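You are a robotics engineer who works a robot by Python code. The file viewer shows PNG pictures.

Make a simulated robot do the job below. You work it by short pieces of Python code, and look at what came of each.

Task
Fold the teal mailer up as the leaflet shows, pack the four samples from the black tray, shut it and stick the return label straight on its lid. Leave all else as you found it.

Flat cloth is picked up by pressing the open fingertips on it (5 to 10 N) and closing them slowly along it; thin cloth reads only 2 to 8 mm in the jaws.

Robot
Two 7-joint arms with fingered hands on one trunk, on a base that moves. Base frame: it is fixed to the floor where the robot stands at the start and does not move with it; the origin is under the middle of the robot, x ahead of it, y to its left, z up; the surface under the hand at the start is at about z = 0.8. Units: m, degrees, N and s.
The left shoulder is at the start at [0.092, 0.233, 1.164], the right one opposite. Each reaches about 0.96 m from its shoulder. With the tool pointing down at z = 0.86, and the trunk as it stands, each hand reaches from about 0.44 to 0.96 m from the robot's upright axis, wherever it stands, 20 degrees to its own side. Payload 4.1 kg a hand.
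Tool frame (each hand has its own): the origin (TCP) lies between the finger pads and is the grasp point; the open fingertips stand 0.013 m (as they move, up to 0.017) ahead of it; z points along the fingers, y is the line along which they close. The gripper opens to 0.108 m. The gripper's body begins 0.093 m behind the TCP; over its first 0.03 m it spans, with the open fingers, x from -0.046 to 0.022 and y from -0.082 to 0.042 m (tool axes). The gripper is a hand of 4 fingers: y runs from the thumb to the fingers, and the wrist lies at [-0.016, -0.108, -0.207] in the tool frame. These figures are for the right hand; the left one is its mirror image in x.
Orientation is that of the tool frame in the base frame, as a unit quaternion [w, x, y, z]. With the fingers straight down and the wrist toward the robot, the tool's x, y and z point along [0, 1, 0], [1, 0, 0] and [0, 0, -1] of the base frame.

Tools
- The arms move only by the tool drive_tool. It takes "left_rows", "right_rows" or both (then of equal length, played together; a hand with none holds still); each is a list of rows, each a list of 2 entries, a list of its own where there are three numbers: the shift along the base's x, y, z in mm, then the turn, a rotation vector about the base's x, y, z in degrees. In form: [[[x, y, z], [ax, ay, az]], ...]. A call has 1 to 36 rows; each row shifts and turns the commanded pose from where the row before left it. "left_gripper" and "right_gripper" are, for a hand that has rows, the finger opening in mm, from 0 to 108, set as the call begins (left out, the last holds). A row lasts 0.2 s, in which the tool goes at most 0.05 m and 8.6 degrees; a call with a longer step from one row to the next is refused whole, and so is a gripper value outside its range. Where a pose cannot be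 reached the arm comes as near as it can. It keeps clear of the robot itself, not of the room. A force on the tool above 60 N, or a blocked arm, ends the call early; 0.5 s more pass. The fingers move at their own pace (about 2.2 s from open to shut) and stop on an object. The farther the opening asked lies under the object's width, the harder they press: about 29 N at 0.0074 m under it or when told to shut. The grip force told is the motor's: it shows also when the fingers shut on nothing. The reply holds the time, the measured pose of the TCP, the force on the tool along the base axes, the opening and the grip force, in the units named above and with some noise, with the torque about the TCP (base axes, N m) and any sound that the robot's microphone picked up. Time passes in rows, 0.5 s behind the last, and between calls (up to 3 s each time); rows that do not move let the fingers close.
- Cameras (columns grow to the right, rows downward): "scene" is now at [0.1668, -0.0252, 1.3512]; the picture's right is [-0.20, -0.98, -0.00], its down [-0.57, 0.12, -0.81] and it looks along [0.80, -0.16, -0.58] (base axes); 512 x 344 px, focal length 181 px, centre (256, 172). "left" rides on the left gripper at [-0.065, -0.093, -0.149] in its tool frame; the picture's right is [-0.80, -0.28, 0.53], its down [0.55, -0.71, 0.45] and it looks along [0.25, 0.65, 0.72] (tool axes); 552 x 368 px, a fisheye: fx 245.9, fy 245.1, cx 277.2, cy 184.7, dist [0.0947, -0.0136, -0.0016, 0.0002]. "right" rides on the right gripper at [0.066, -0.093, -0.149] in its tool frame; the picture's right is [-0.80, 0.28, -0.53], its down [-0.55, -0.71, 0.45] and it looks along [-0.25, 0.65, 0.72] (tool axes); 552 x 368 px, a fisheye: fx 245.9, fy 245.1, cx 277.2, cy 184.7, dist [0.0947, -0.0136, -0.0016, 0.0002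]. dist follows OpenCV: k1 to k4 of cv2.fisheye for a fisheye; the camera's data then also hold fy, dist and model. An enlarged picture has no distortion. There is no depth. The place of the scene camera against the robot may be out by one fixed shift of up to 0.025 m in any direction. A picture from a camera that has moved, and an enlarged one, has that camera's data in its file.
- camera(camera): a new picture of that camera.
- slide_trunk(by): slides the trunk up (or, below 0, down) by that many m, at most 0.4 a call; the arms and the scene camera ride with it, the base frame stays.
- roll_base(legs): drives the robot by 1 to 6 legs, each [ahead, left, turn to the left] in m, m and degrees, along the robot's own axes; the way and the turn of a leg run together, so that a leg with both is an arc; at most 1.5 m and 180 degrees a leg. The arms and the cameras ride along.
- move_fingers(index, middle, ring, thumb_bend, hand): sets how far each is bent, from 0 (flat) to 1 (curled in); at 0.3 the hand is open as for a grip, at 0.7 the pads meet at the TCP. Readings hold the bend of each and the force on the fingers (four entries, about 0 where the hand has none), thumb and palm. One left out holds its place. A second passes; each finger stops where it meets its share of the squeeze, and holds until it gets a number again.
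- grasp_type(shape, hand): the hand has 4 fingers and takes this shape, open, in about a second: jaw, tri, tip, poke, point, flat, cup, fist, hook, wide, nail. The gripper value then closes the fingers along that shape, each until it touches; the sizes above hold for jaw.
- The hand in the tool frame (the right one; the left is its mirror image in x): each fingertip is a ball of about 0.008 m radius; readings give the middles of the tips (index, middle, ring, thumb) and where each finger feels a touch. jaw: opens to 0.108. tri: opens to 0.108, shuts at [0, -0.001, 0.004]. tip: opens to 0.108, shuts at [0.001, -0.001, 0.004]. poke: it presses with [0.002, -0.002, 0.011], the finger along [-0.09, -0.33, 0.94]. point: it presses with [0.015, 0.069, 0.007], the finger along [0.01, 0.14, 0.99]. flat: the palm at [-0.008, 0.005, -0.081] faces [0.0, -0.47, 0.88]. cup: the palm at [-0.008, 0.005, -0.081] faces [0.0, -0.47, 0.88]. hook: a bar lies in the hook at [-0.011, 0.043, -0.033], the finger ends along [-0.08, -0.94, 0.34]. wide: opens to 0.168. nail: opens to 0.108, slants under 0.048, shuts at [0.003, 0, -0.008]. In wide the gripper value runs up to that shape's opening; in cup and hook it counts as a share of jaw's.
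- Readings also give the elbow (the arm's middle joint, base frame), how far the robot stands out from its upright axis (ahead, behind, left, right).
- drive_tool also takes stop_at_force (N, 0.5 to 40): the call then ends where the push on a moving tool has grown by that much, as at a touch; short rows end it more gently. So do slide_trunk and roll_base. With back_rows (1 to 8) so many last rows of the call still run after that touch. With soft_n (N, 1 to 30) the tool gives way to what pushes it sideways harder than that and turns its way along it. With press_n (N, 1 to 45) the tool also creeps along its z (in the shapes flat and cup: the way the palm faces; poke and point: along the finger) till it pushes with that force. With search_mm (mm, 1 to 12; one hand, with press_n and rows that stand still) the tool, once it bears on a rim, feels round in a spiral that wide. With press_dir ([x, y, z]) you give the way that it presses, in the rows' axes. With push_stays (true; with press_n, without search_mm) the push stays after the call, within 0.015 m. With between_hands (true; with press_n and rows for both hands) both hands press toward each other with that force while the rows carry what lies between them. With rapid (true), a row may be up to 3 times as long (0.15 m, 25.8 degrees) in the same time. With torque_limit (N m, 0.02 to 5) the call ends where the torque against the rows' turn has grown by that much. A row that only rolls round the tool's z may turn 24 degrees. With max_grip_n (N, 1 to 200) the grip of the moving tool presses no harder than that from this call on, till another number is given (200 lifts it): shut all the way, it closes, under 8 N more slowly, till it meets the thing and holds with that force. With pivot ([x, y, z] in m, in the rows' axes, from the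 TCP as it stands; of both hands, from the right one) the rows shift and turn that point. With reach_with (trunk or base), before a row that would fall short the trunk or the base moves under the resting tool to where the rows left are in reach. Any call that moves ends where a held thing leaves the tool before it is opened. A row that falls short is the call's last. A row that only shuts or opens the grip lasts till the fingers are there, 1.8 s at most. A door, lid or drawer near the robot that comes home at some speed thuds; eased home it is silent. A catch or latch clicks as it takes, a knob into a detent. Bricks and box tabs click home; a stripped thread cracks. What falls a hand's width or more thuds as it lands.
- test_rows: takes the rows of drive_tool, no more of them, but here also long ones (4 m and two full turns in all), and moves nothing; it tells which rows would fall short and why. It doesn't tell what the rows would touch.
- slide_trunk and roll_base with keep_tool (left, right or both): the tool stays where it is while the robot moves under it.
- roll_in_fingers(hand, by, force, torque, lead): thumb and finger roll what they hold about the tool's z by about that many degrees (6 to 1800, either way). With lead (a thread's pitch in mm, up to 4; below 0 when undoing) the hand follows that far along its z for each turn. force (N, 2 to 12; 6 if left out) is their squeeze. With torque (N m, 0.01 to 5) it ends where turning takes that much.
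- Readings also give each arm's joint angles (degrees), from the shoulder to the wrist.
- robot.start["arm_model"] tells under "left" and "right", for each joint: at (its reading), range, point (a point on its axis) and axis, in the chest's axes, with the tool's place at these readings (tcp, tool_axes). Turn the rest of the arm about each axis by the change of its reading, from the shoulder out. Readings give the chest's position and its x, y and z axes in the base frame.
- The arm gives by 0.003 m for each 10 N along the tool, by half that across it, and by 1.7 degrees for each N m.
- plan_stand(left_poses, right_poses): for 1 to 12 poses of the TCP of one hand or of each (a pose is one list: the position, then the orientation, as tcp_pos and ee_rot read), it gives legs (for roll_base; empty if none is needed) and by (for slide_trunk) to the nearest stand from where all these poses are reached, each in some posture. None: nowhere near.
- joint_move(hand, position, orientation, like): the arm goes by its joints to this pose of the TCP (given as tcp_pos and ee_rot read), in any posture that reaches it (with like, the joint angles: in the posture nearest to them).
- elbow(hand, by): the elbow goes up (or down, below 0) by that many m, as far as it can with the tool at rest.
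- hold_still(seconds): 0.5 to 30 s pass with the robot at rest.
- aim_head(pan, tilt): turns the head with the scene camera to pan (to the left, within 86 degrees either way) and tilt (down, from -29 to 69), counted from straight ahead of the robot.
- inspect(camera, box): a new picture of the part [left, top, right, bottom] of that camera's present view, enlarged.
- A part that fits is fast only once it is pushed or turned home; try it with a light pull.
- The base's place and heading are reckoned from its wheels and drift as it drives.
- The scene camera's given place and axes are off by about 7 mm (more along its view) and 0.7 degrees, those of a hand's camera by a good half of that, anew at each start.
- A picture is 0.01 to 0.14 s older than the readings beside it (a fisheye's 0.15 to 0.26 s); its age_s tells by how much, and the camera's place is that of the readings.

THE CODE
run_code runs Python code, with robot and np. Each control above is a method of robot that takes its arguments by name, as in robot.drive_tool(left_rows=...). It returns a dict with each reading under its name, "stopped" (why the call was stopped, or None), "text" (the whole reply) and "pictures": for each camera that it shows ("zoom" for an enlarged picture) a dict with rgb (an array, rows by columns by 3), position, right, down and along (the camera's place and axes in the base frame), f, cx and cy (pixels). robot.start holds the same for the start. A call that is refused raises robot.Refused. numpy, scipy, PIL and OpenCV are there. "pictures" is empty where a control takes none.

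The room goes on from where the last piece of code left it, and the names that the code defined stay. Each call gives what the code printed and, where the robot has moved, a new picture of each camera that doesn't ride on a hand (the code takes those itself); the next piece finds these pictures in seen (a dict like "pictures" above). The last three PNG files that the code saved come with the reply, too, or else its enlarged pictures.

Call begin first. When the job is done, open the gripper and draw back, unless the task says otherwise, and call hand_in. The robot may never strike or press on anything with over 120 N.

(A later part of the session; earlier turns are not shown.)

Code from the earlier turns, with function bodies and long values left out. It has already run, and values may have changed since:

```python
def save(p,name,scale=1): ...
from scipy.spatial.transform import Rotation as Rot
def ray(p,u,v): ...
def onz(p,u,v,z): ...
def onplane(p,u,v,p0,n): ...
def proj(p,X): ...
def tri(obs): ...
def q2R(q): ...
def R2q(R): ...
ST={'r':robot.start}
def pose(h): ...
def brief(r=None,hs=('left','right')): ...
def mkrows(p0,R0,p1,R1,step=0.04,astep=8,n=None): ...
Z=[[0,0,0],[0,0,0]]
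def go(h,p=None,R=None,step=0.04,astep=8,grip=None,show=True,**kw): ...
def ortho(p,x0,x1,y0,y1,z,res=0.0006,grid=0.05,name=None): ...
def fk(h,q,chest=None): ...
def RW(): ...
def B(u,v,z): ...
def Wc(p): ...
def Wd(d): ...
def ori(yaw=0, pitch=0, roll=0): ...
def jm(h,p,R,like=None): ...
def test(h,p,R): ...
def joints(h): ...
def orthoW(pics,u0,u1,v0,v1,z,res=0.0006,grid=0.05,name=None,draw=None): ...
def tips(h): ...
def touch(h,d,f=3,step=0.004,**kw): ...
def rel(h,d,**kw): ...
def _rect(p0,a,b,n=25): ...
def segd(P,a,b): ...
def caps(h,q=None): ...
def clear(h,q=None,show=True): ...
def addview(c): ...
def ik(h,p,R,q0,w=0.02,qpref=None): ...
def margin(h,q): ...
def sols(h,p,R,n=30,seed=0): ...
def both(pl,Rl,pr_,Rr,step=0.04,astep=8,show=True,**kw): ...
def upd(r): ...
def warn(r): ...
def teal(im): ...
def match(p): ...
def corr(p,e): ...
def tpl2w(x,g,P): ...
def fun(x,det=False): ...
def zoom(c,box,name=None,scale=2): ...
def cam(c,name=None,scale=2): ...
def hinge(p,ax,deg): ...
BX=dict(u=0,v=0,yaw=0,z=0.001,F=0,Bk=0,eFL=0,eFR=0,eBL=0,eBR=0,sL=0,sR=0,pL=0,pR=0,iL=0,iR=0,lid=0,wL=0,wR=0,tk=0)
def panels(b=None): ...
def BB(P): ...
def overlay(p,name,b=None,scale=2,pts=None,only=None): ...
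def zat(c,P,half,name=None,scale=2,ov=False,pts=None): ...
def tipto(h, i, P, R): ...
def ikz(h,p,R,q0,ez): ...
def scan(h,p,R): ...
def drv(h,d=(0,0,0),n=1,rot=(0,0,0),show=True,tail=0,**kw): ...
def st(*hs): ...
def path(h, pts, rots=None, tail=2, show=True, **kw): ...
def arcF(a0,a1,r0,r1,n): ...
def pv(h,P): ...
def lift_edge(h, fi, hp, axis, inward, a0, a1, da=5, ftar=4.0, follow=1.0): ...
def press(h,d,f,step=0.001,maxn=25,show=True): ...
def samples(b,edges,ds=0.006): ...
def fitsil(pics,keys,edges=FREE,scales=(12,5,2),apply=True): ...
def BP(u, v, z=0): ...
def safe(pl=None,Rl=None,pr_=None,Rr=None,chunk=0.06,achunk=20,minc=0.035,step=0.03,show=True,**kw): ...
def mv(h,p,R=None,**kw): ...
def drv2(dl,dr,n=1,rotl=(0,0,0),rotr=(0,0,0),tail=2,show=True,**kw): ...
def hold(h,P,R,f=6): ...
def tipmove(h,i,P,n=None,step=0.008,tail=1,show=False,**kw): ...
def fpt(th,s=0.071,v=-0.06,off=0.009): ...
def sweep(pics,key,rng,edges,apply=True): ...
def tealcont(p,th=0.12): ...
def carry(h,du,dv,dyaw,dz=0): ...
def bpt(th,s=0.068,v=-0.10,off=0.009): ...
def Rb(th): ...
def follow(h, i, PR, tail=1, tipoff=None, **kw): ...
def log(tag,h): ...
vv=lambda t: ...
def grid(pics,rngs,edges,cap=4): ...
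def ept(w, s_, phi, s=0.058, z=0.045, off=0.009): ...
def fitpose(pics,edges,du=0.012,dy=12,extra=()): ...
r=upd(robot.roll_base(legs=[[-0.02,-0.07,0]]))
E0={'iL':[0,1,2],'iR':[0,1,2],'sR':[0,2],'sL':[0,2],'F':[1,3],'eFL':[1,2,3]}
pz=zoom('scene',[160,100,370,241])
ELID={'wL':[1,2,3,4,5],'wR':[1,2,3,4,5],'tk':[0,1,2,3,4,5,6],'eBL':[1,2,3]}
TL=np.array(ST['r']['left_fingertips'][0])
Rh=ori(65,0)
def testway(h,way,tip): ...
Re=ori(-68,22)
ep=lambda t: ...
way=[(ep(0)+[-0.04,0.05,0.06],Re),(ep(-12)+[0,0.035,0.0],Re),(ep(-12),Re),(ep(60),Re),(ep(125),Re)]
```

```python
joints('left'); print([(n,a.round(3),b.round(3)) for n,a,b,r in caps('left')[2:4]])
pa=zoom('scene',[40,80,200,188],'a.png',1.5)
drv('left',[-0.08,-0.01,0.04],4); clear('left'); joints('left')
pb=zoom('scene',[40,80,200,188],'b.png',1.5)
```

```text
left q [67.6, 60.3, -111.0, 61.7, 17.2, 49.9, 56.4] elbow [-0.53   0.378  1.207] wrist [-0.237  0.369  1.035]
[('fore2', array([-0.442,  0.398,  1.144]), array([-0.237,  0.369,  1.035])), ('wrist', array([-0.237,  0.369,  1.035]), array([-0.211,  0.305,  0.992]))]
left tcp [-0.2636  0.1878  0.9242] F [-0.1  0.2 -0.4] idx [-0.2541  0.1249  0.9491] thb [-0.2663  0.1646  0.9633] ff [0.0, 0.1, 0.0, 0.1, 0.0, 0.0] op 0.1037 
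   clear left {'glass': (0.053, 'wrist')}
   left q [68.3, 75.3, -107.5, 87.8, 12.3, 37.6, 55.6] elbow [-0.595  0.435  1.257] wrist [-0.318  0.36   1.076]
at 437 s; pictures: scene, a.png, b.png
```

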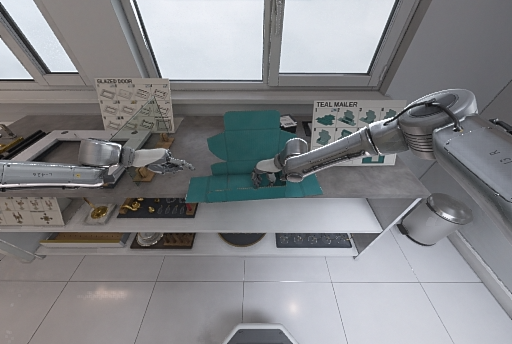

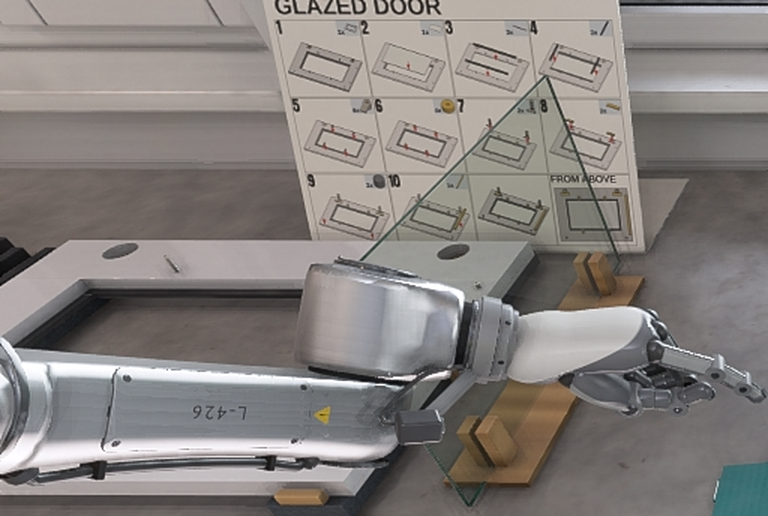

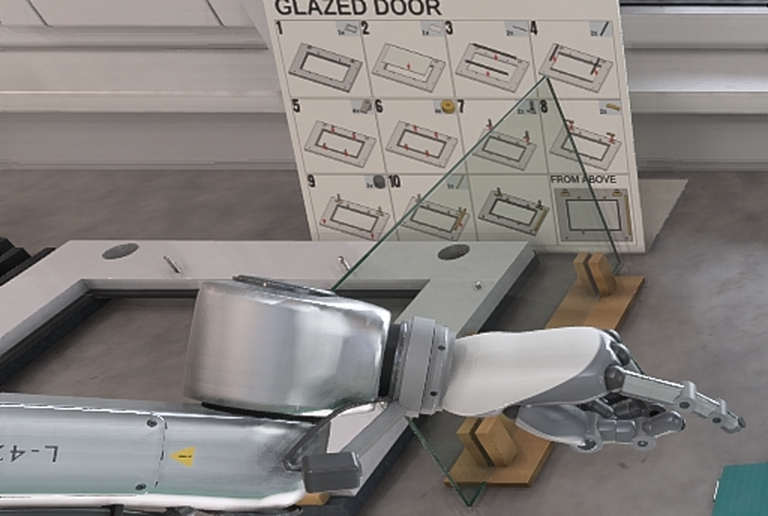

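```python
def predict(h,p,R,n=4):
    p0,R0=pose(h); q=np.array(ST['r'][h+'_joint angles']); rv=(R*R0.inv()).as_rotvec(); cs=[]
    for k in np.linspace(0,1,n+1)[1:]:
        q,e=ik(h,p0+(p-p0)*k,Rot.from_rotvec(rv*k)*R0,q,0.02); cs.append(clear(h,q,False))
    return min(cs),cs[-1]
_safe=safe
def safe(pl=None,Rl=None,pr_=None,Rr=None,minc=0.04,**kw):
    for h,p,R in (('left',pl,Rl),('right',pr_,Rr)):
        if p is None and R is None: continue
        c,cl=predict(h,pose(h)[0] if p is None else np.array(p),pose(h)[1] if R is None else R)
        if c<minc and c<clear(h,show=False)-0.002: raise RuntimeError('predicted clearance %s %.3f'%(h,c))
    return _safe(pl,Rl,pr_,Rr,minc=minc-0.01,**kw)
drv('right',[0,0,0.11],4,show=False)
upd(robot.drive_tool(right_rows=[Z]*4,right_gripper=45))
yw=BX['yaw']
mv('right',BB(BP(-0.08,0.0,0.125)),ori(yw+0)); mv('right',BB(BP(-0.078,0.0,0.05)),ori(yw)); joints('right')
r=upd(robot.drive_tool(right_rows=[Z]*8,right_gripper=0,max_grip_n=20)); st('right')
carry('right',-0.004,-0.12,-4.6)
upd(robot.drive_tool(right_rows=[Z]*6,right_gripper=40))
drv('right',[0,0,0.08],3,show=False)
mv('right',B(-0.30,-0.42,1.0),ori(20))
r=upd(robot.roll_base(legs=[[0.02,-0.12,0]])); print(r['robot x, y, heading']); clear('left'); clear('right')
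pz=zoom('scene',[160,100,370,241]); fitpose([pz],E0,du=0.015,dy=6,extra=['F'])
fitsil([pz],['Bk','lid'],ELID,scales=(4,2)); overlay(pz,'a.png',scale=1.5)
```

```text
right tcp [-0.2862 -0.1037  0.9246] F [-0.8  0.3  0. ] idx [-0.2568 -0.0917  0.9203] thb [-0.3166 -0.1092  0.9211] ff [0.0, 0.0, 0.0, 0.0, 0.0, 0.0] op 0.0445 
   min clearance 0.255
right tcp [-0.2829 -0.103   0.8497] F [ 0.2  0.4 -0.9] idx [-0.2535 -0.0909  0.8454] thb [-0.3132 -0.1086  0.8462] ff [0.0, 0.1, 0.1, 0.0, 0.1, 0.1] op 0.0445 
   min clearance 0.311
   right q [73.1, 31.0, -97.4, 107.7, 29.8, -73.3, 105.6] elbow [-0.435 -0.449  1.16 ] wrist [-0.393 -0.126  1.059]
right tcp [-0.2828 -0.103   0.8498] F [-0.   0.2  0.2] idx [-0.2792 -0.0949  0.8465] thb [-0.2927 -0.1027  0.8481] ff [9.4, 5.0, 2.3, 0.0, 16.7, 0.1] op 0.0009 
right tcp [-0.2862 -0.2165  0.8507] F [-0.2 -0.  -0.7] idx [-0.2819 -0.2087  0.8474] thb [-0.296  -0.2155  0.849 ] ff [9.6, 5.3, 2.5, 0.1, 17.3, 0.0] op 0.0001 
   clear right {}
right tcp [-0.3018 -0.4214  0.9993] F [-0.2 -0.2 -0.2] idx [-0.2795 -0.4041  0.9956] thb [-0.3284 -0.4327  0.9957] ff [0.0, 0.0, 0.1, 0.0, 0.0, 0.1] op 0.0404 
   min clearance 0.266
[-0.2699, -0.3449, -6.9]
   clear left {'glass': (0.125, 'fore2')}
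   clear right {}
[(0.85, (-0.209, -0.22210000000000002, -3.0153999999999996)), (1.25, (-0.209, -0.22210000000000002, -4.0154)), (1.28, (-0.209, -0.22210000000000002, -2.0153999999999996)), (1.3, (-0.209, -0.22710000000000002, -3.0153999999999996))]
{'u': -0.2103, 'v': -0.2225, 'yaw': -3.0173, 'F': 86.55} inliers 0.92
{'Bk': 88.1425, 'lid': 1.3161} inliers 0.96
at 459 s; pictures: scene, a.png
```

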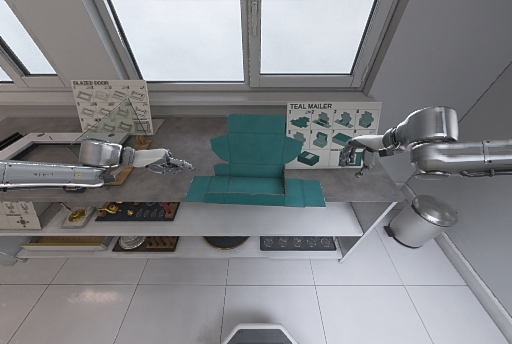

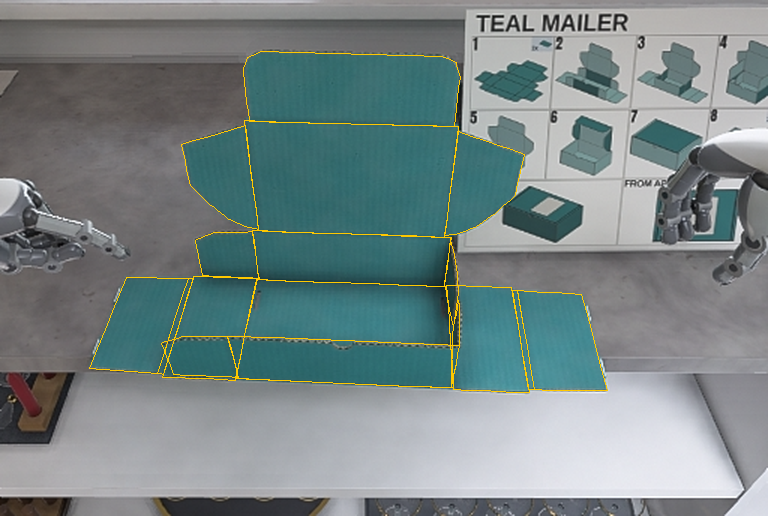

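```python
for c in (20,100,680,750): print(Wc(onz(pz,c/1.5,358/1.5,0.8)).round(3))
upd(robot.drive_tool(right_rows=[Z]*3,right_gripper=30))
Rh=ori(60,0)
mv('right',BB(BP(-0.015,-0.04,0.15)),Rh)
hold('right',BP(-0.015,-0.04),Rh,f=10); joints('right')
Re=ori(-72,20)
ep=lambda t:ept(1,1,t,s=0.06,z=0.048)
way=[(ep(0)+[-0.03,0.05,0.06],Re),(ep(-12)+[0,0.035,0.0],Re),(ep(-12),Re),(ep(60),Re),(ep(125),Re)]
if testway('left',way,TL):
    for P,R in way[:3]: mv('left',BB(P)-R.apply(TL),R)
    joints('left')
    overlay(zoom('scene',[150,110,290,204]),'a.png',scale=1.5,pts=tips('left')); overlay(cam('left'),'b.png',scale=1.5)
```

```text
[-0.25   0.151  0.8  ]
[-0.251  0.059  0.8  ]
[-0.252 -0.6    0.8  ]
[-0.252 -0.679  0.8  ]
right tcp [-0.2291 -0.2622  0.9513] F [-0.1 -0.   0.5] idx [-0.2254 -0.2394  0.9471] thb [-0.2401 -0.283   0.949 ] ff [0.1, 0.0, 0.1, 0.1, 0.1, 0.0] op 0.0296 
   min clearance 0.196
right tcp [-0.2263 -0.2595  0.8156] F [-1.3  0.7 10.4] idx [-0.2234 -0.2358  0.8108] thb [-0.237  -0.281   0.8126] ff [2.3, 0.0, 0.1, 0.1, 8.2, 0.0] op 0.0288 
   right q [74.3, 38.9, -103.4, 94.7, 51.9, -21.8, 36.8] elbow [-0.425 -0.614  1.194] wrist [-0.268 -0.36   1.026]
5 every row is in reach
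left tcp [-0.1502  0.0667  0.8842] F [0.6 0.9 0. ] idx [-0.1447  0.0026  0.9072] thb [-0.154   0.0427  0.9226] ff [0.0, 0.0, 0.0, 0.0, 0.0, 0.0] op 0.1037 
   min clearance 0.104
left tcp [-0.1074  0.0491  0.826 ] F [-0.2 -0.8  0.2] idx [-0.1019 -0.0151  0.8487] thb [-0.1112  0.0249  0.8643] ff [0.1, 0.0, 0.0, 0.0, 0.0, 0.0] op 0.1037 
   min clearance 0.104
left tcp [-0.1085  0.0098  0.8237] F [-0.   0.3  0.2] idx [-0.103  -0.0544  0.8465] thb [-0.1123 -0.0144  0.8621] ff [0.0, 0.1, 0.0, 0.1, 0.1, 0.0] op 0.1037 
   min clearance 0.127
   left q [69.8, 37.9, -133.0, 36.5, 38.4, 60.5, 53.6] elbow [-0.444  0.145  1.151] wrist [-0.149  0.179  0.983]
at 476 s; pictures: scene, a.png, b.png
```

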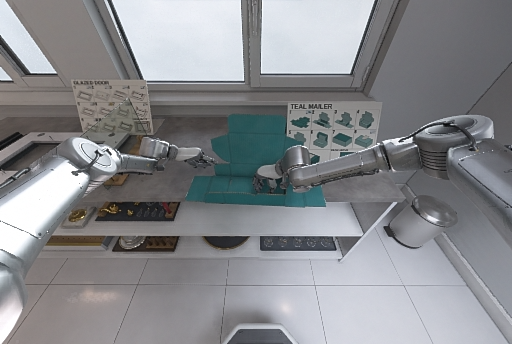

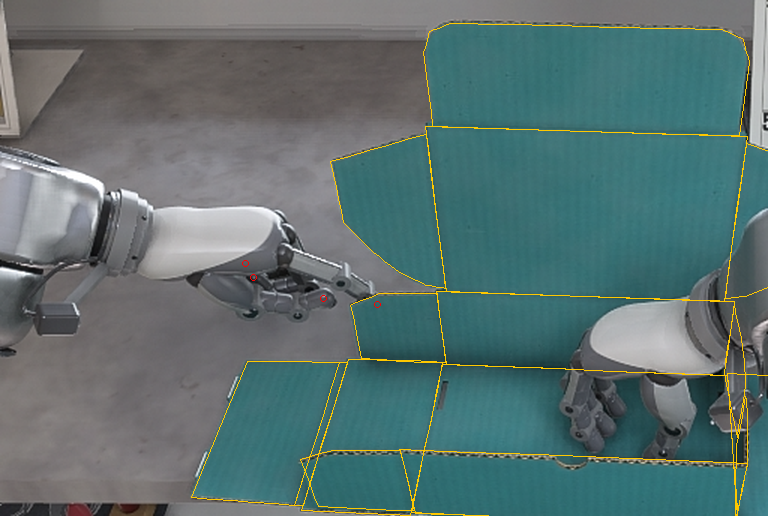

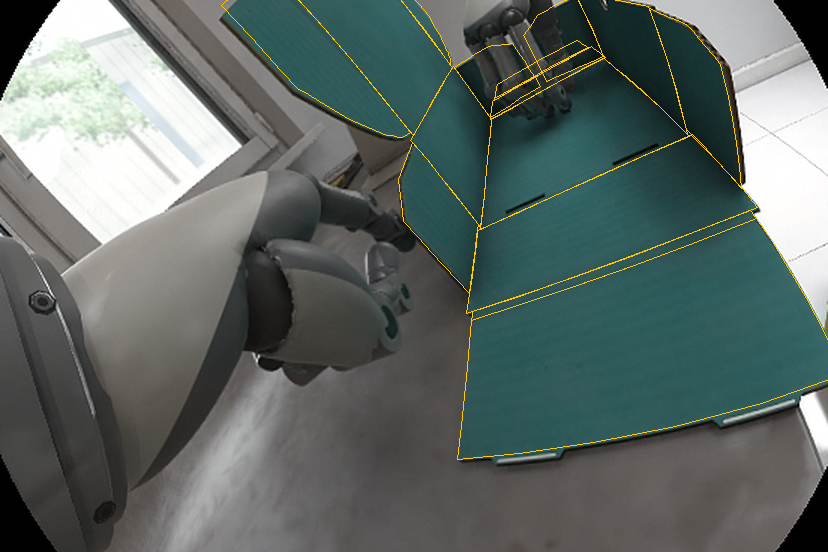

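```python
Rk=lambda t:ori(-72+0*t,20+8*np.clip(t/90,0,1))
follow('left',0,[(ep(t),Rk(0)) for t in (-6,0)],tipoff=TL); log(0,'left')
for a in range(0,126,21):
    follow('left',0,[(ep(t),Rk(t)) for t in (a+7,a+14,a+21)],tipoff=TL); log(a+21,'left')
follow('left',0,[(ep(128),Rk(128))],tipoff=TL,tail=2)
follow('left',0,[(ep(t),Rk(128)) for t in range(120,49,-8)],tipoff=TL,tail=2); log(50,'left')
drv('left',[0,0.05,0.0],3,show=False)
pz=zoom('scene',[180,140,300,220]); pl=cam('left')
grid([pz,pl],dict(eBL=np.arange(60,105,1.),Bk=np.arange(85,93,1.)),{'eBL':[0,1,2,3]})
overlay(pz,'a.png',scale=1.3); overlay(pl,'b.png',scale=1.5)
```

```text
0 ff [0.2, 0.0, 0.1, 0.0, 0.0, 0.1] F [0.2 0.5 0.6] | other [7.1, 0.1, 0.0, 0.1, 2.7, 0.0] [ 0.2  0.3 10. ] 
21 ff [1.0, 0.0, 0.1, 0.1, 0.1, 0.1] F [ 1.4  0.3 -0.5] | other [3.0, 1.1, 0.0, 0.0, 5.5, 0.0] [ 0.3  0.5 10.5] 
42 ff [1.1, 0.0, 0.0, 0.0, 0.1, 0.1] F [0.7 0.8 0.1] | other [4.9, 0.7, 0.1, 0.0, 3.6, 0.0] [-0.4 -0.3  9.7] 
63 ff [1.0, 0.1, 0.0, 0.1, 0.0, 0.0] F [-0.2  0.7  0. ] | other [0.5, 0.3, 0.0, 0.0, 9.8, 0.0] [-1.2 -0.4 10.2] 
84 ff [0.8, 0.0, 0.0, 0.1, 0.0, 0.1] F [ 0.2 -1.   0.1] | other [2.9, 0.0, 0.0, 0.1, 7.7, 0.0] [-0.5 -0.8 11.5] 
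105 ff [0.8, 0.0, 0.0, 0.0, 0.1, 0.0] F [-0.5  0.9  0.3] | other [0.6, 1.0, 0.0, 0.1, 7.9, 0.0] [-0.7 -0.9  9.4] 
126 ff [1.0, 0.0, 0.0, 0.0, 0.0, 0.1] F [-0.   1.1  0.1] | other [4.5, 0.1, 0.0, 0.0, 5.0, 0.2] [-0.2 -1.   9.7] 
50 ff [0.1, 0.0, 0.0, 0.0, 0.1, 0.0] F [ 0.3  0.4 -0.8] | other [1.5, 1.5, 0.0, 0.1, 6.4, 0.0] [-0.7  0.5  9.5] 
[(0.73, (91.0, 90.0)), (0.74, (91.0, 89.0)), (0.74, (91.0, 91.0)), (0.8, (91.0, 92.0))]
at 489 s; pictures: scene, a.png, b.png
```

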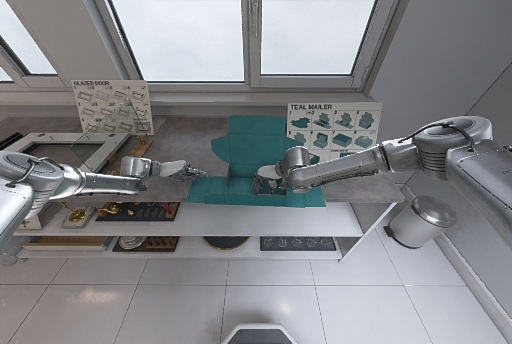

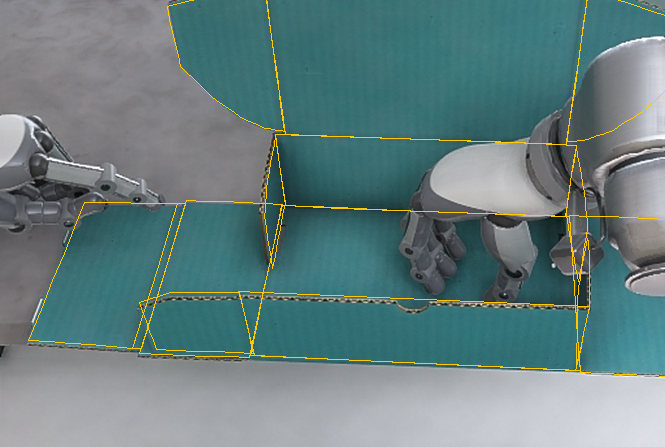

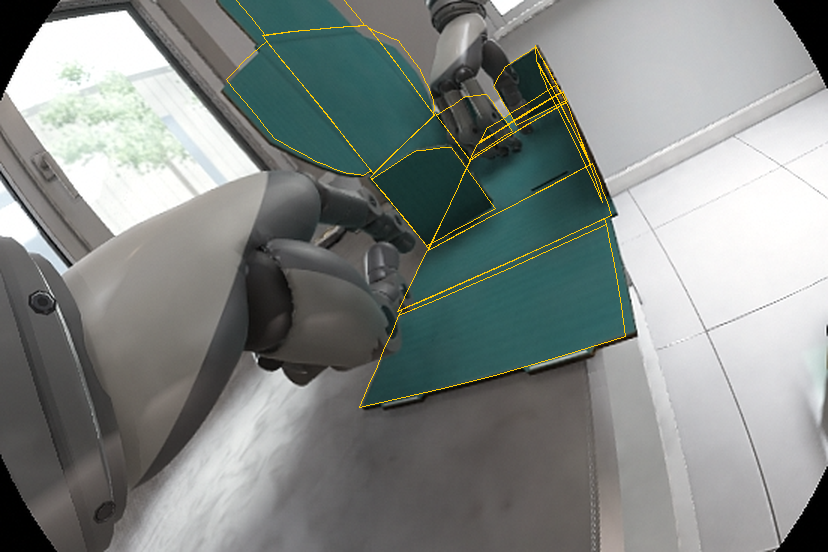

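```python
Re=ori(-75,25)
ep=lambda t:ept(-1,1,t,s=0.06,z=0.05)
way=[(ep(-15)+[0,0.045,0.0],Re),(ep(-15),Re),(ep(60),Re),(ep(125),Re)]
if testway('left',way,TL):
    for P,R in way[:2]: mv('left',BB(P)-R.apply(TL),R,show=False)
    joints('left'); log(-15,'left')
    follow('left',0,[(ep(t),Re) for t in (-6,0)],tipoff=TL); log(0,'left')
    for a in range(0,126,21):
        follow('left',0,[(ep(t),Re) for t in (a+7,a+14,a+21)],tipoff=TL); log(a+21,'left')
    follow('left',0,[(ep(t),Re) for t in range(120,49,-8)],tipoff=TL,tail=2); log(50,'left')
    drv('left',[0,0.05,0.0],3,show=False)
    pz=zoom('scene',[180,140,300,220]); pl=cam('left')
    grid([pz,pl],dict(eFL=np.arange(60,105,1.),F=np.arange(82,93,1.)),{'eFL':[0,1,2,3]})
    overlay(pz,'a.png',scale=1.3); overlay(pl,'b.png',scale=1.5)
```

```text
5 every row is in reach
   left q [61.6, 68.3, -113.3, 91.7, 26.4, 36.8, 31.6] elbow [-0.559  0.302  1.208] wrist [-0.343  0.204  0.963]
-15 ff [0.0, 0.0, 0.1, 0.1, 0.0, 0.0] F [ 1.1 -0.1 -0.1] | other [6.7, 0.0, 0.0, 0.1, 2.6, 0.0] [0.5 0.8 9.3] 
0 ff [0.3, 0.0, 0.0, 0.1, 0.0, 0.0] F [0.1 0.  0. ] | other [4.0, 0.0, 0.1, 0.0, 5.8, 0.0] [1.2 1.2 9.9] 
21 ff [1.2, 0.0, 0.0, 0.0, 0.0, 0.1] F [-1.4  1.3 -0.6] | other [5.0, 0.1, 0.0, 0.0, 4.2, 0.0] [0.5 1.1 8.9] 
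42 ff [0.9, 0.0, 0.0, 0.0, 0.0, 0.0] F [-0.8  0.6  0.6] | other [1.6, 1.4, 0.0, 0.0, 6.4, 0.1] [ 0.2 -0.3  9.7] 
63 ff [0.9, 0.1, 0.1, 0.0, 0.0, 0.0] F [-0.9  1.1  0.5] | other [1.1, 1.6, 0.0, 0.0, 6.5, 0.0] [0.1 0.1 9.2] 
84 ff [0.6, 0.0, 0.0, 0.1, 0.0, 0.0] F [-0.7  0.6 -0.4] | other [4.1, 0.1, 0.0, 0.0, 5.8, 0.0] [ 1.5 -1.4 10.6] 
105 ff [0.9, 0.0, 0.0, 0.0, 0.1, 0.0] F [-0.8  0.9  0.1] | other [3.6, 0.6, 0.1, 0.1, 5.1, 0.1] [-0.2  0.1  9. ] 
126 ff [0.8, 0.0, 0.0, 0.0, 0.0, 0.1] F [0.6 0.8 0.4] | other [2.0, 0.8, 0.1, 0.1, 6.3, 0.0] [ 0.3 -0.4  8.9] 
50 ff [0.0, 0.0, 0.0, 0.0, 0.0, 0.0] F [-0.3 -0.  -0.7] | other [3.8, 0.0, 0.0, 0.0, 6.4, 0.0] [-0.1 -0.4 10.9] 
[(1.27, (84.0, 84.0)), (1.29, (84.0, 89.0)), (1.29, (85.0, 85.0)), (1.29, (90.0, 88.0))]
at 505 s; pictures: scene, a.png, b.png
```

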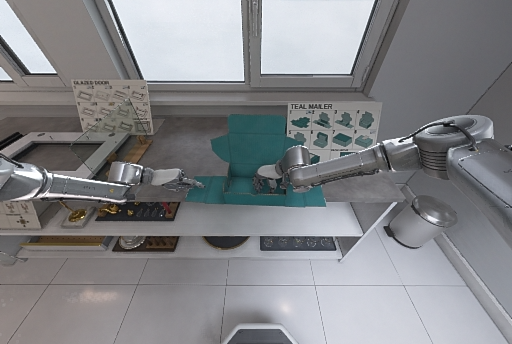

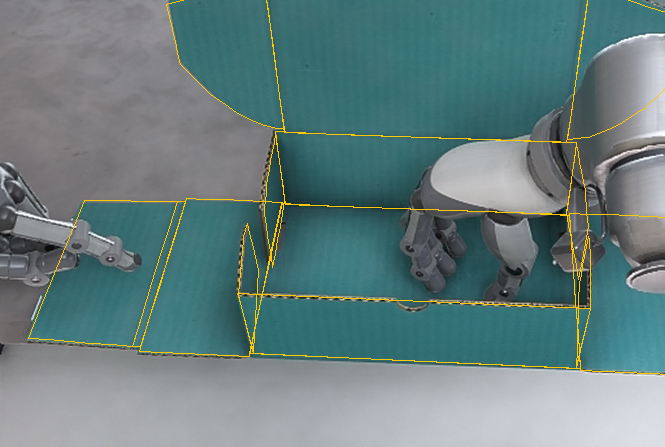

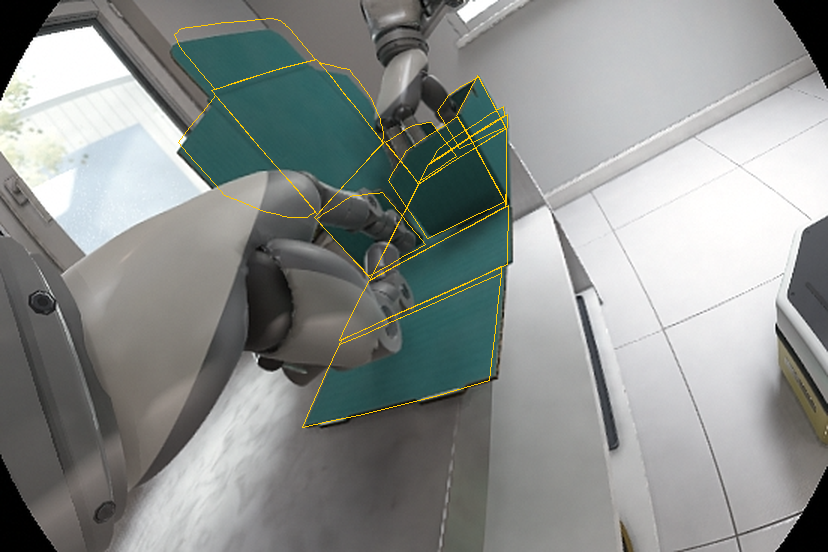

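```python
BX.update(eFL=86,F=86,eBL=90,Bk=88.5)
def spt(s_,th,s=0.066):
    a=np.radians(th); k=np.clip(th/70,0,1); off=0.016-0.007*k; u=-0.066+0.03*np.clip((th-25)/50,0,1)
    return BP(u,s_*(0.12+s*np.cos(a)+off*np.sin(a)),0.001+s*np.sin(a)-off*np.cos(a))
def Rs(s_,th):
    k=np.clip((th-10)/70,0,1); return ori(-s_*(10+35*k),52-27*k)
way=[(spt(1,0)+[-0.06,0,0.06],Rs(1,0)),(spt(1,0)+[-0.05,0,-0.012],Rs(1,0)),(spt(1,0)+[0,0,-0.012],Rs(1,0))]+[(spt(1,t),Rs(1,t)) for t in (0,30,60,92)]
drv('left',[-0.03,0,0.02],2,show=False)
if testway('left',way,TL):
    for P,R in way[:3]: mv('left',BB(P)-R.apply(TL),R,show=False)
    joints('left'); st()
    overlay(zoom('scene',[160,150,280,230]),'a.png',scale=1.3,pts=tips('left'))
```

```text
10 every row is in reach
   left q [-11.2, 13.0, -17.4, 96.2, 42.3, 8.8, -32.6] elbow [-0.851  0.07   0.871] wrist [-0.528  0.047  0.759]
left tcp [-0.3025 -0.0095  0.7185] F [-1.  -0.3 -0.1] idx [-0.2639 -0.0302  0.7717] thb [-0.3064 -0.0201  0.7626] ff [0.1, 0.0, 0.0, 0.0, 0.1, 0.0] op 0.1035 
right tcp [-0.2255 -0.2595  0.8163] F [ 1.  -0.1  9. ] idx [-0.2212 -0.2357  0.8122] thb [-0.2369 -0.2809  0.8134] ff [1.6, 0.5, 0.0, 0.0, 7.5, 0.0] op 0.0307
at 512 s; pictures: scene, a.png
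```

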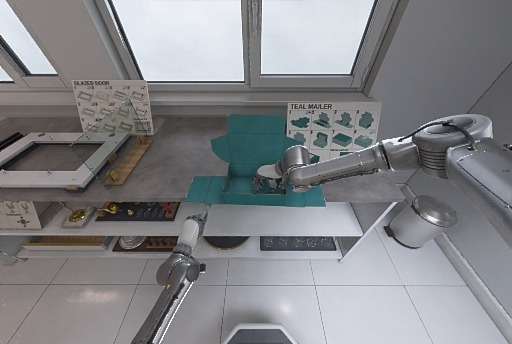

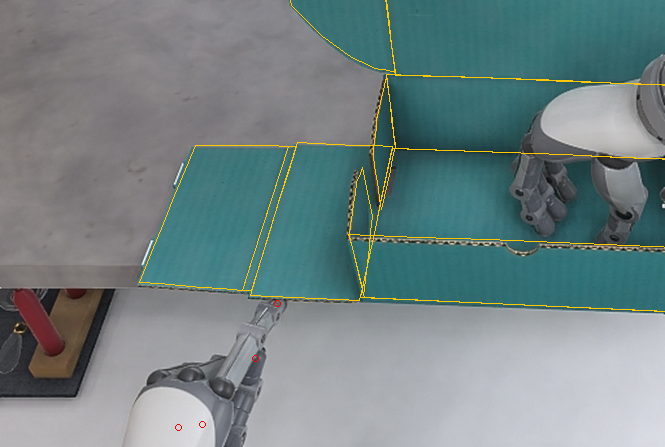

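```python
press('right',[0,0,-1],12)
follow('left',0,[(spt(1,0),Rs(1,0))],tipoff=TL); log(0,'left')
for a in range(0,90,15):
    follow('left',0,[(spt(1,t),Rs(1,t)) for t in (a+5,a+10,a+15)],tipoff=TL); log(a+15,'left')
    if a==15: BX['sL']=30; overlay(zoom('scene',[160,140,280,220]),'a.png',scale=1.2,pts=tips('left'))
    if ST['r']['left_finger forces'][0]<0.3: break
BX['sL']=88; joints('left')
overlay(zoom('scene',[160,130,280,210]),'b.png',scale=1.3,pts=tips('left')); overlay(cam('right'),'c.png',scale=1.5)
```

```text
right tcp [-0.2252 -0.2586  0.8159] F [-1.4  1.5 13.5] idx [-0.2202 -0.2342  0.8119] thb [-0.2361 -0.2812  0.8125] ff [2.0, 2.9, 0.0, 0.0, 7.9, 0.0] op 0.0333 
0 ff [0.3, 0.0, 0.0, 0.0, 0.0, 0.1] F [ 0.3 -0.1 -0.1] | other [2.1, 2.4, 0.0, 0.0, 9.9, 0.0] [-1.7 -1.7 14.7] 
15 ff [2.0, 0.1, 0.0, 0.0, 0.1, 0.0] F [-0.5 -0.6 -1.9] | other [1.2, 4.3, 0.1, 0.1, 7.5, 0.0] [-0.9 -0.4 13.8] 
30 ff [2.1, 0.0, 0.0, 0.1, 0.1, 0.0] F [ 0.1  0.1 -1. ] | other [5.9, 0.1, 0.1, 0.0, 7.8, 0.0] [ 0.1 -2.  13.5] 
45 ff [1.5, 0.0, 0.1, 0.0, 0.0, 0.0] F [-0.7  0.9 -0.8] | other [5.1, 0.0, 0.0, 0.0, 9.0, 0.0] [-0.  -1.4 14.5] 
60 ff [1.4, 0.1, 0.0, 0.0, 0.0, 0.0] F [ 0.5  0.3 -1.7] | other [2.8, 0.1, 0.0, 0.0, 11.4, 0.0] [ 0.8 -1.3 14.9] 
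75 ff [1.8, 0.0, 0.1, 0.0, 0.0, 0.1] F [0.7 1.5 0. ] | other [4.6, 0.8, 0.0, 0.0, 8.5, 0.0] [-0.8 -1.4 13.8] 
90 ff [2.9, 0.0, 0.1, 0.0, 0.0, 0.1] F [-0.8  3.1 -0.7] | other [8.6, 0.2, 0.0, 0.0, 4.2, 0.1] [ 0.3 -0.8 12.8] 
   left q [8.0, 35.1, -17.9, 113.4, 55.7, -46.1, -19.7] elbow [-0.72   0.205  0.932] wrist [-0.394  0.108  0.98 ]
at 522 s; pictures: scene, a.png, b.png, c.png
```

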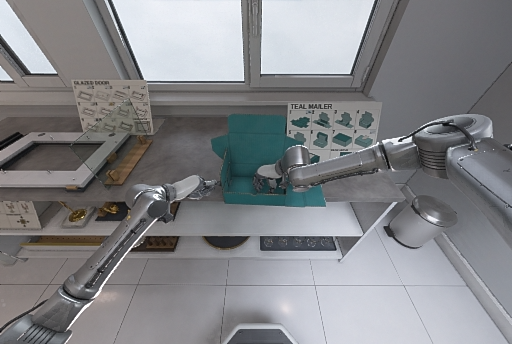

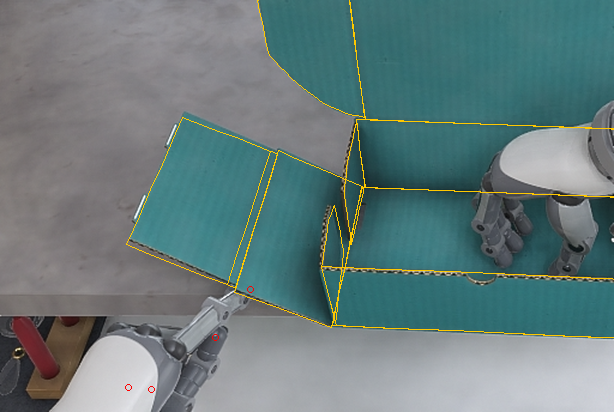

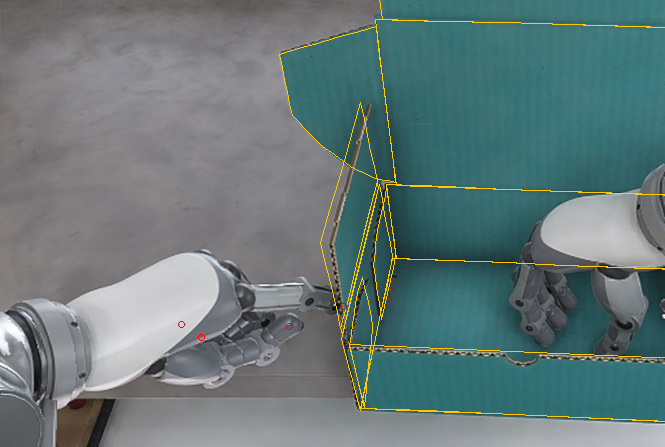

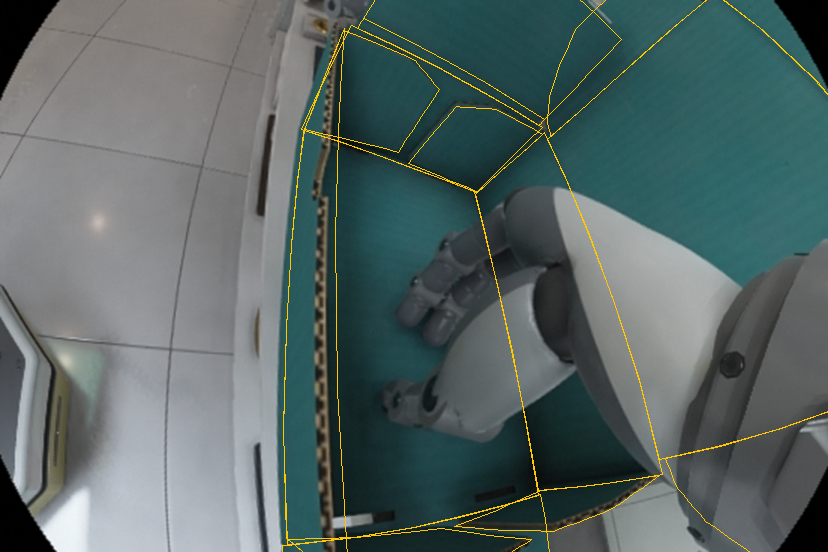

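```python
zat('right',BP(0,0.118,0.06),90,'a.png',1.5); zat('scene',BP(-0.01,0.11,0.07),35,'b.png',1.6)
```

```text
at 522 s; pictures: a.png, b.png
```

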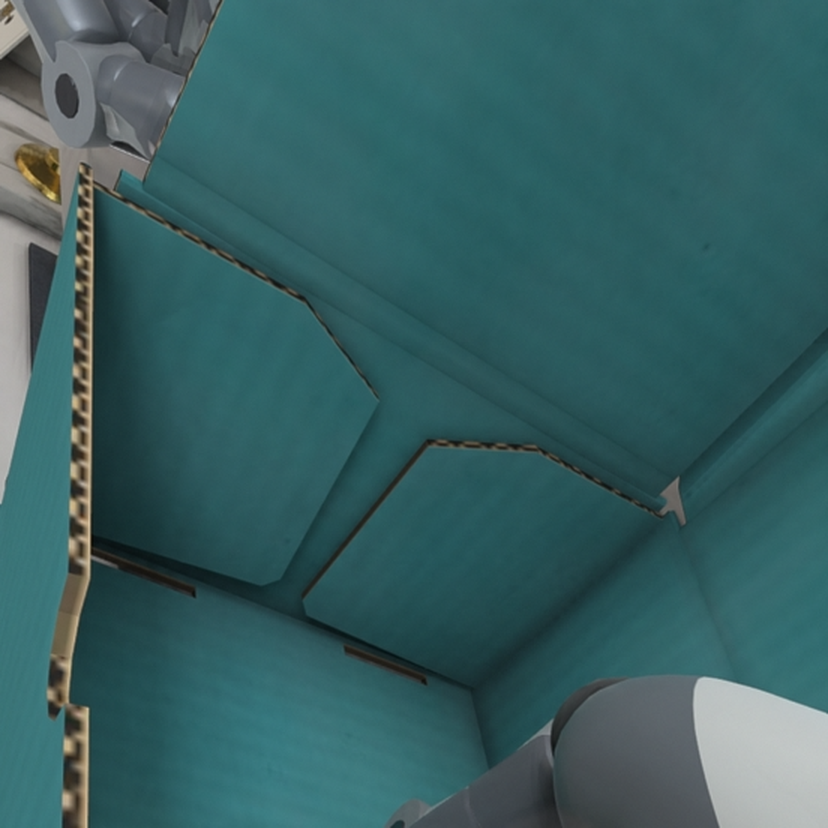

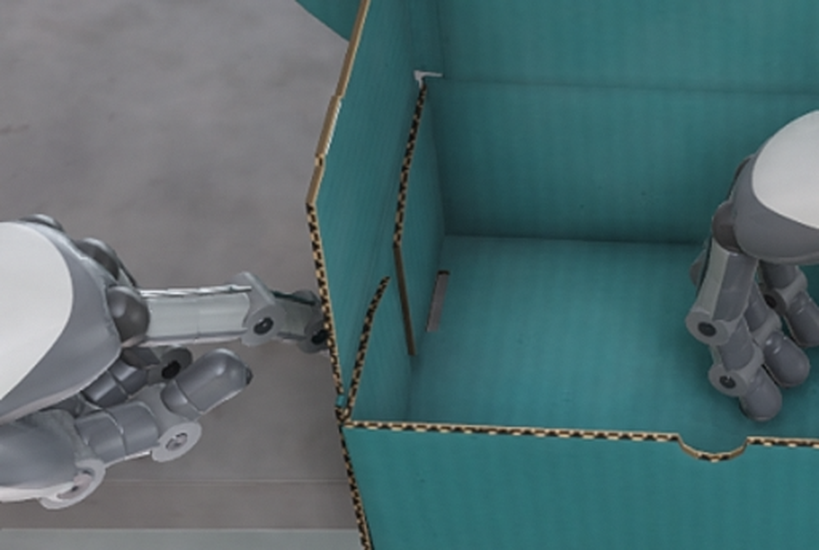

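```python
follow('left',0,[(spt(1,t),Rs(1,90)) for t in range(85,44,-8)],tipoff=TL,tail=2); log(45,'left')
drv('left',[-0.07,0.02,0.0],4,show=False)
drv('left',[0,0.02,0.08],3,show=False)
upd(robot.elbow(hand='left',by=0.3)); joints('left'); clear('left')
upd(robot.grasp_type(shape='jaw',hand='left')); upd(robot.drive_tool(left_rows=[Z]*6,left_gripper=58)); print(ST['r']['left_fingertips'])
pz=zoom('scene',[150,120,290,214])
grid([pz],dict(sL=np.arange(40,80,1.)),{'iL':[0,1,2],'sL':[0]})
overlay(pz,'a.png',scale=1.5)
```

```text
45 ff [0.1, 0.0, 0.0, 0.0, 0.0, 0.0] F [ 0.4 -0.3  0.1] | other [8.0, 0.0, 0.0, 0.1, 4.6, 0.0] [-1.1  0.1 12.5] 
  !! left hand out of reach, approached as far as the arm can: row 1
   left q [8.7, 78.8, -46.8, 122.8, 24.9, -4.8, 33.7] elbow [-0.75   0.365  1.151] wrist [-0.482  0.192  1.033]
   clear left {}
[[-0.0083, 0.038, 0.0039], [0.0098, 0.0367, 0.0046], [0.0272, 0.0368, -0.0002], [0.0044, -0.0381, 0.0028]]
[(0.72, (55.0,)), (1.16, (54.0,)), (1.52, (56.0,)), (2.22, (53.0,))]
at 532 s; pictures: scene, a.png
```

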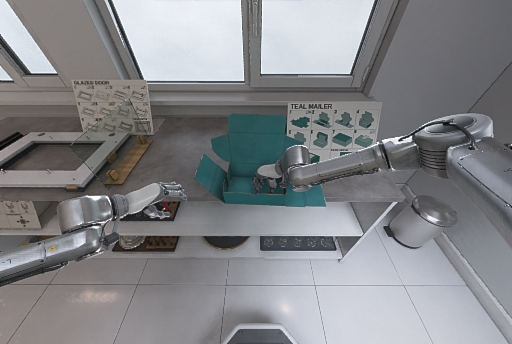

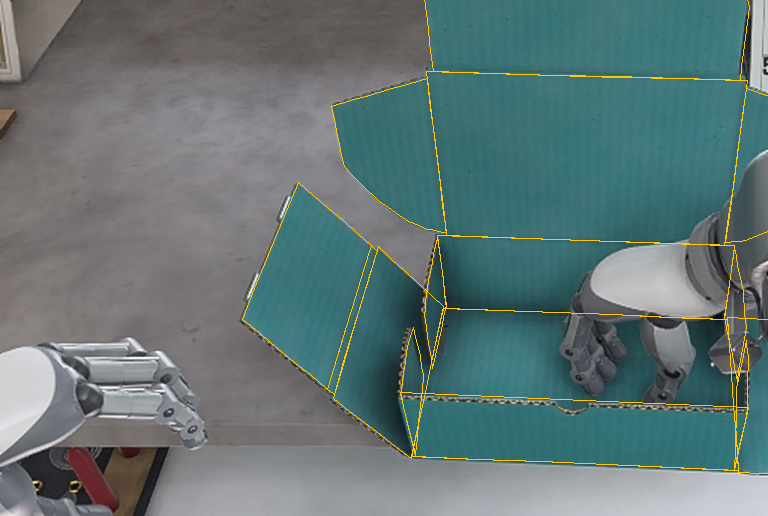

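```python
TJ=np.array(ST['r']['left_fingertips'][1])
def dz(s_,d,z,u=0.0): return BP(u,s_*(0.12-d),z)
def ipt(psi,s=0.057,off=0.009):
    a=np.radians(psi); return (0.0065*np.sin(a/2)+s*np.sin(a)-off*np.cos(a), 0.082+0.0065*np.cos(a/2)+s*np.cos(a)+off*np.sin(a))
Rj=ori(BX['yaw']-90,20)
way=[(dz(1,-0.15,0.15,-0.04),ori(-80,15)),(dz(1,-0.13,0.118),Rj),(dz(1,-0.01,0.145),Rj),(dz(1,*ipt(90)),Rj),(dz(1,*ipt(180,0.045)),ori(BX['yaw']-90,0))]
if testway('left',way,TJ):
    for P,R in way[:2]: mv('left',BB(P)-R.apply(TJ),R)
    joints('left')
    overlay(zoom('scene',[130,110,290,217]),'a.png',scale=1.3,pts=tips('left'))
    for seg in ([(-0.11,0.118),(-0.095,0.12),(-0.08,0.125)],[(-0.065,0.13),(-0.05,0.135)],[(-0.035,0.14),(-0.02,0.143),(-0.005,0.145)],[ipt(15),ipt(25)],[ipt(35),ipt(45)]):
        follow('left',1,[(dz(1,*q),Rj) for q in seg],tipoff=TJ); log(np.round(seg[-1],3),'left')
    BX.update(sL=90,pL=22,iL=23)
    overlay(zoom('scene',[170,125,280,199]),'b.png',scale=1.5,pts=tips('left')); cam('right','c.png',1.5)
```

```text
8 every row is in reach
left tcp [-0.2532  0.0819  0.9451] F [ 0.3  0.4 -0.7] idx [-0.255   0.0434  0.9512] thb [-0.2549  0.1182  0.9325] ff [0.0, 0.1, 0.0, 0.0, 0.0, 0.0] op 0.0585 
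   min clearance 0.12
left tcp [-0.2035  0.0642  0.9098] F [ 0.2 -0.5  0.1] idx [-0.2138  0.0277  0.9193] thb [-0.1972  0.0987  0.894 ] ff [0.0, 0.0, 0.0, 0.0, 0.1, 0.0] op 0.0585 
   min clearance 0.106
   left q [73.0, 55.5, -118.3, 52.1, 7.6, 73.1, 52.3] elbow [-0.483  0.231  1.224] wrist [-0.182  0.237  1.069]
[-0.08   0.125] ff [0.0, 0.3, 0.0, 0.1, 0.0, 0.0] F [ 0.8  0.8 -0.3] | other [5.6, 0.3, 0.1, 0.0, 6.2, 0.0] [-0.5 -0.4 11.3] 
[-0.05   0.135] ff [0.0, 0.3, 0.1, 0.1, 0.1, 0.1] F [0.5 0.3 0.3] | other [3.7, 0.2, 0.0, 0.0, 9.6, 0.0] [-0.4 -1.  13.5] 
[-0.005  0.145] ff [0.1, 0.5, 0.0, 0.1, 0.0, 0.0] F [-0.6  0.4  0.2] | other [2.6, 0.1, 0.0, 0.0, 10.6, 0.0] [ 0.2  0.7 13. ] 
[0.017 0.144] ff [0.1, 1.2, 0.1, 0.1, 0.1, 0.0] F [ 0.1  1.6 -0.1] | other [5.1, 0.7, 0.0, 0.0, 6.4, 0.1] [ 1.1  0.3 12. ] 
[0.036 0.135] ff [1.5, 0.6, 0.1, 0.0, 0.0, 0.0] F [0.6 1.8 1.5] | other [5.0, 0.5, 0.0, 0.1, 6.5, 0.0] [-0.  -0.4 12.7]
at 542 s; pictures: scene, a.png, b.png, c.png
```

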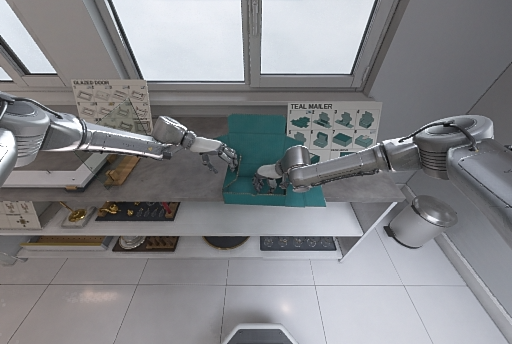

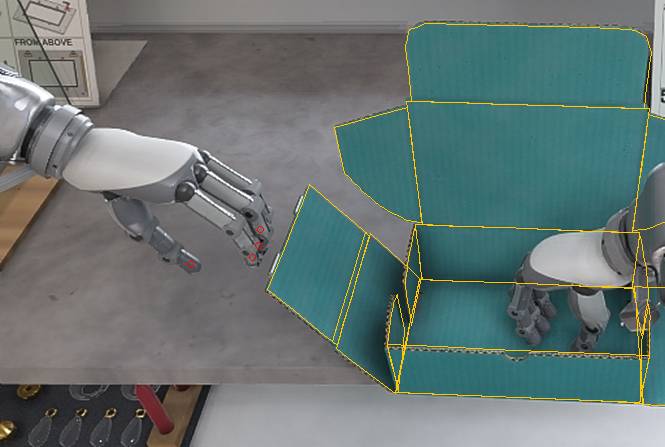

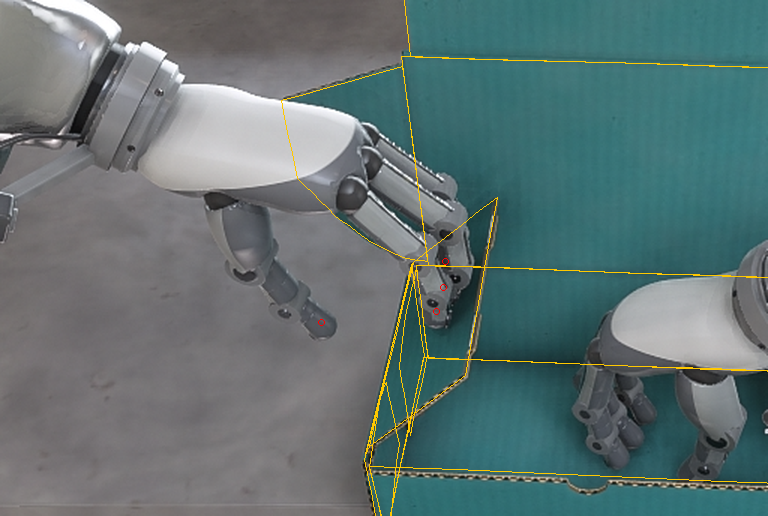

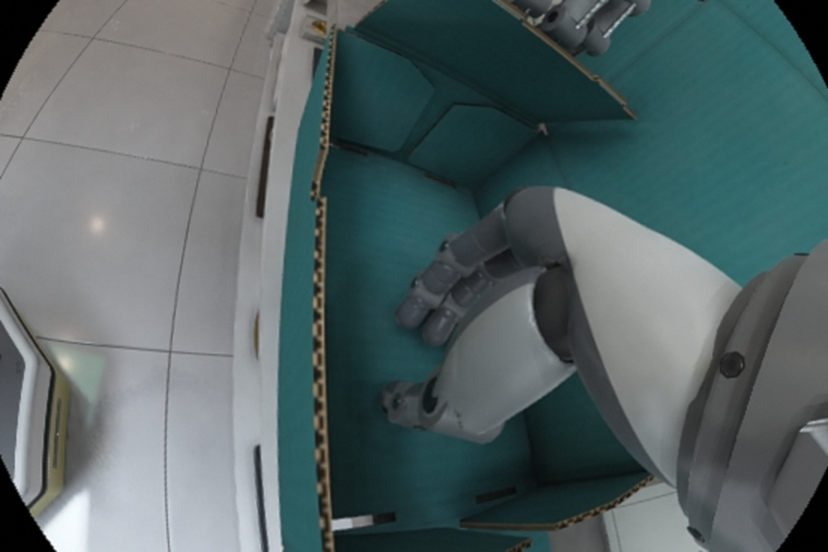

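```python
for a in (60,75,90,105,120):
    follow('left',1,[(dz(1,*ipt(t,0.055)),Rj) for t in (a-7,a)],tipoff=TJ); log(a,'left')
    if sum(ST['r']['left_finger forces'])>12: break
BX.update(pL=60,iL=60)
overlay(zoom('scene',[170,125,280,199]),'b.png',scale=1.5,pts=tips('left')); zat('right',BP(0,0.1,0.05),90,'a.png',1.3)
```

```text
60 ff [1.6, 0.2, 0.1, 0.1, 0.1, 0.0] F [-0.3  1.5  1.5] | other [5.2, 0.2, 0.0, 0.0, 7.4, 0.1] [ 0.   0.  12.1] 
75 ff [0.1, 1.7, 0.0, 0.0, 0.0, 0.1] F [0.4 1.1 0.8] | other [4.7, 0.1, 0.0, 0.1, 7.8, 0.0] [ 0.6  0.8 12.3] 
90 ff [0.0, 1.4, 0.1, 0.0, 0.0, 0.1] F [-1.2  0.2  2. ] | other [4.7, 0.1, 0.1, 0.1, 8.0, 0.1] [ 0.5  0.9 13.1] 
105 ff [0.1, 1.7, 0.1, 0.1, 0.0, 0.0] F [1.1 0.3 2.6] | other [4.7, 0.1, 0.0, 0.0, 7.3, 0.0] [ 0.1  0.6 12.6] 
120 ff [0.1, 1.7, 0.0, 0.1, 0.1, 0.0] F [ 0.3 -0.4  2.1] | other [4.9, 0.1, 0.1, 0.0, 7.5, 0.0] [-0.2 -0.1 12.7]
at 547 s; pictures: scene, b.png, a.png
```

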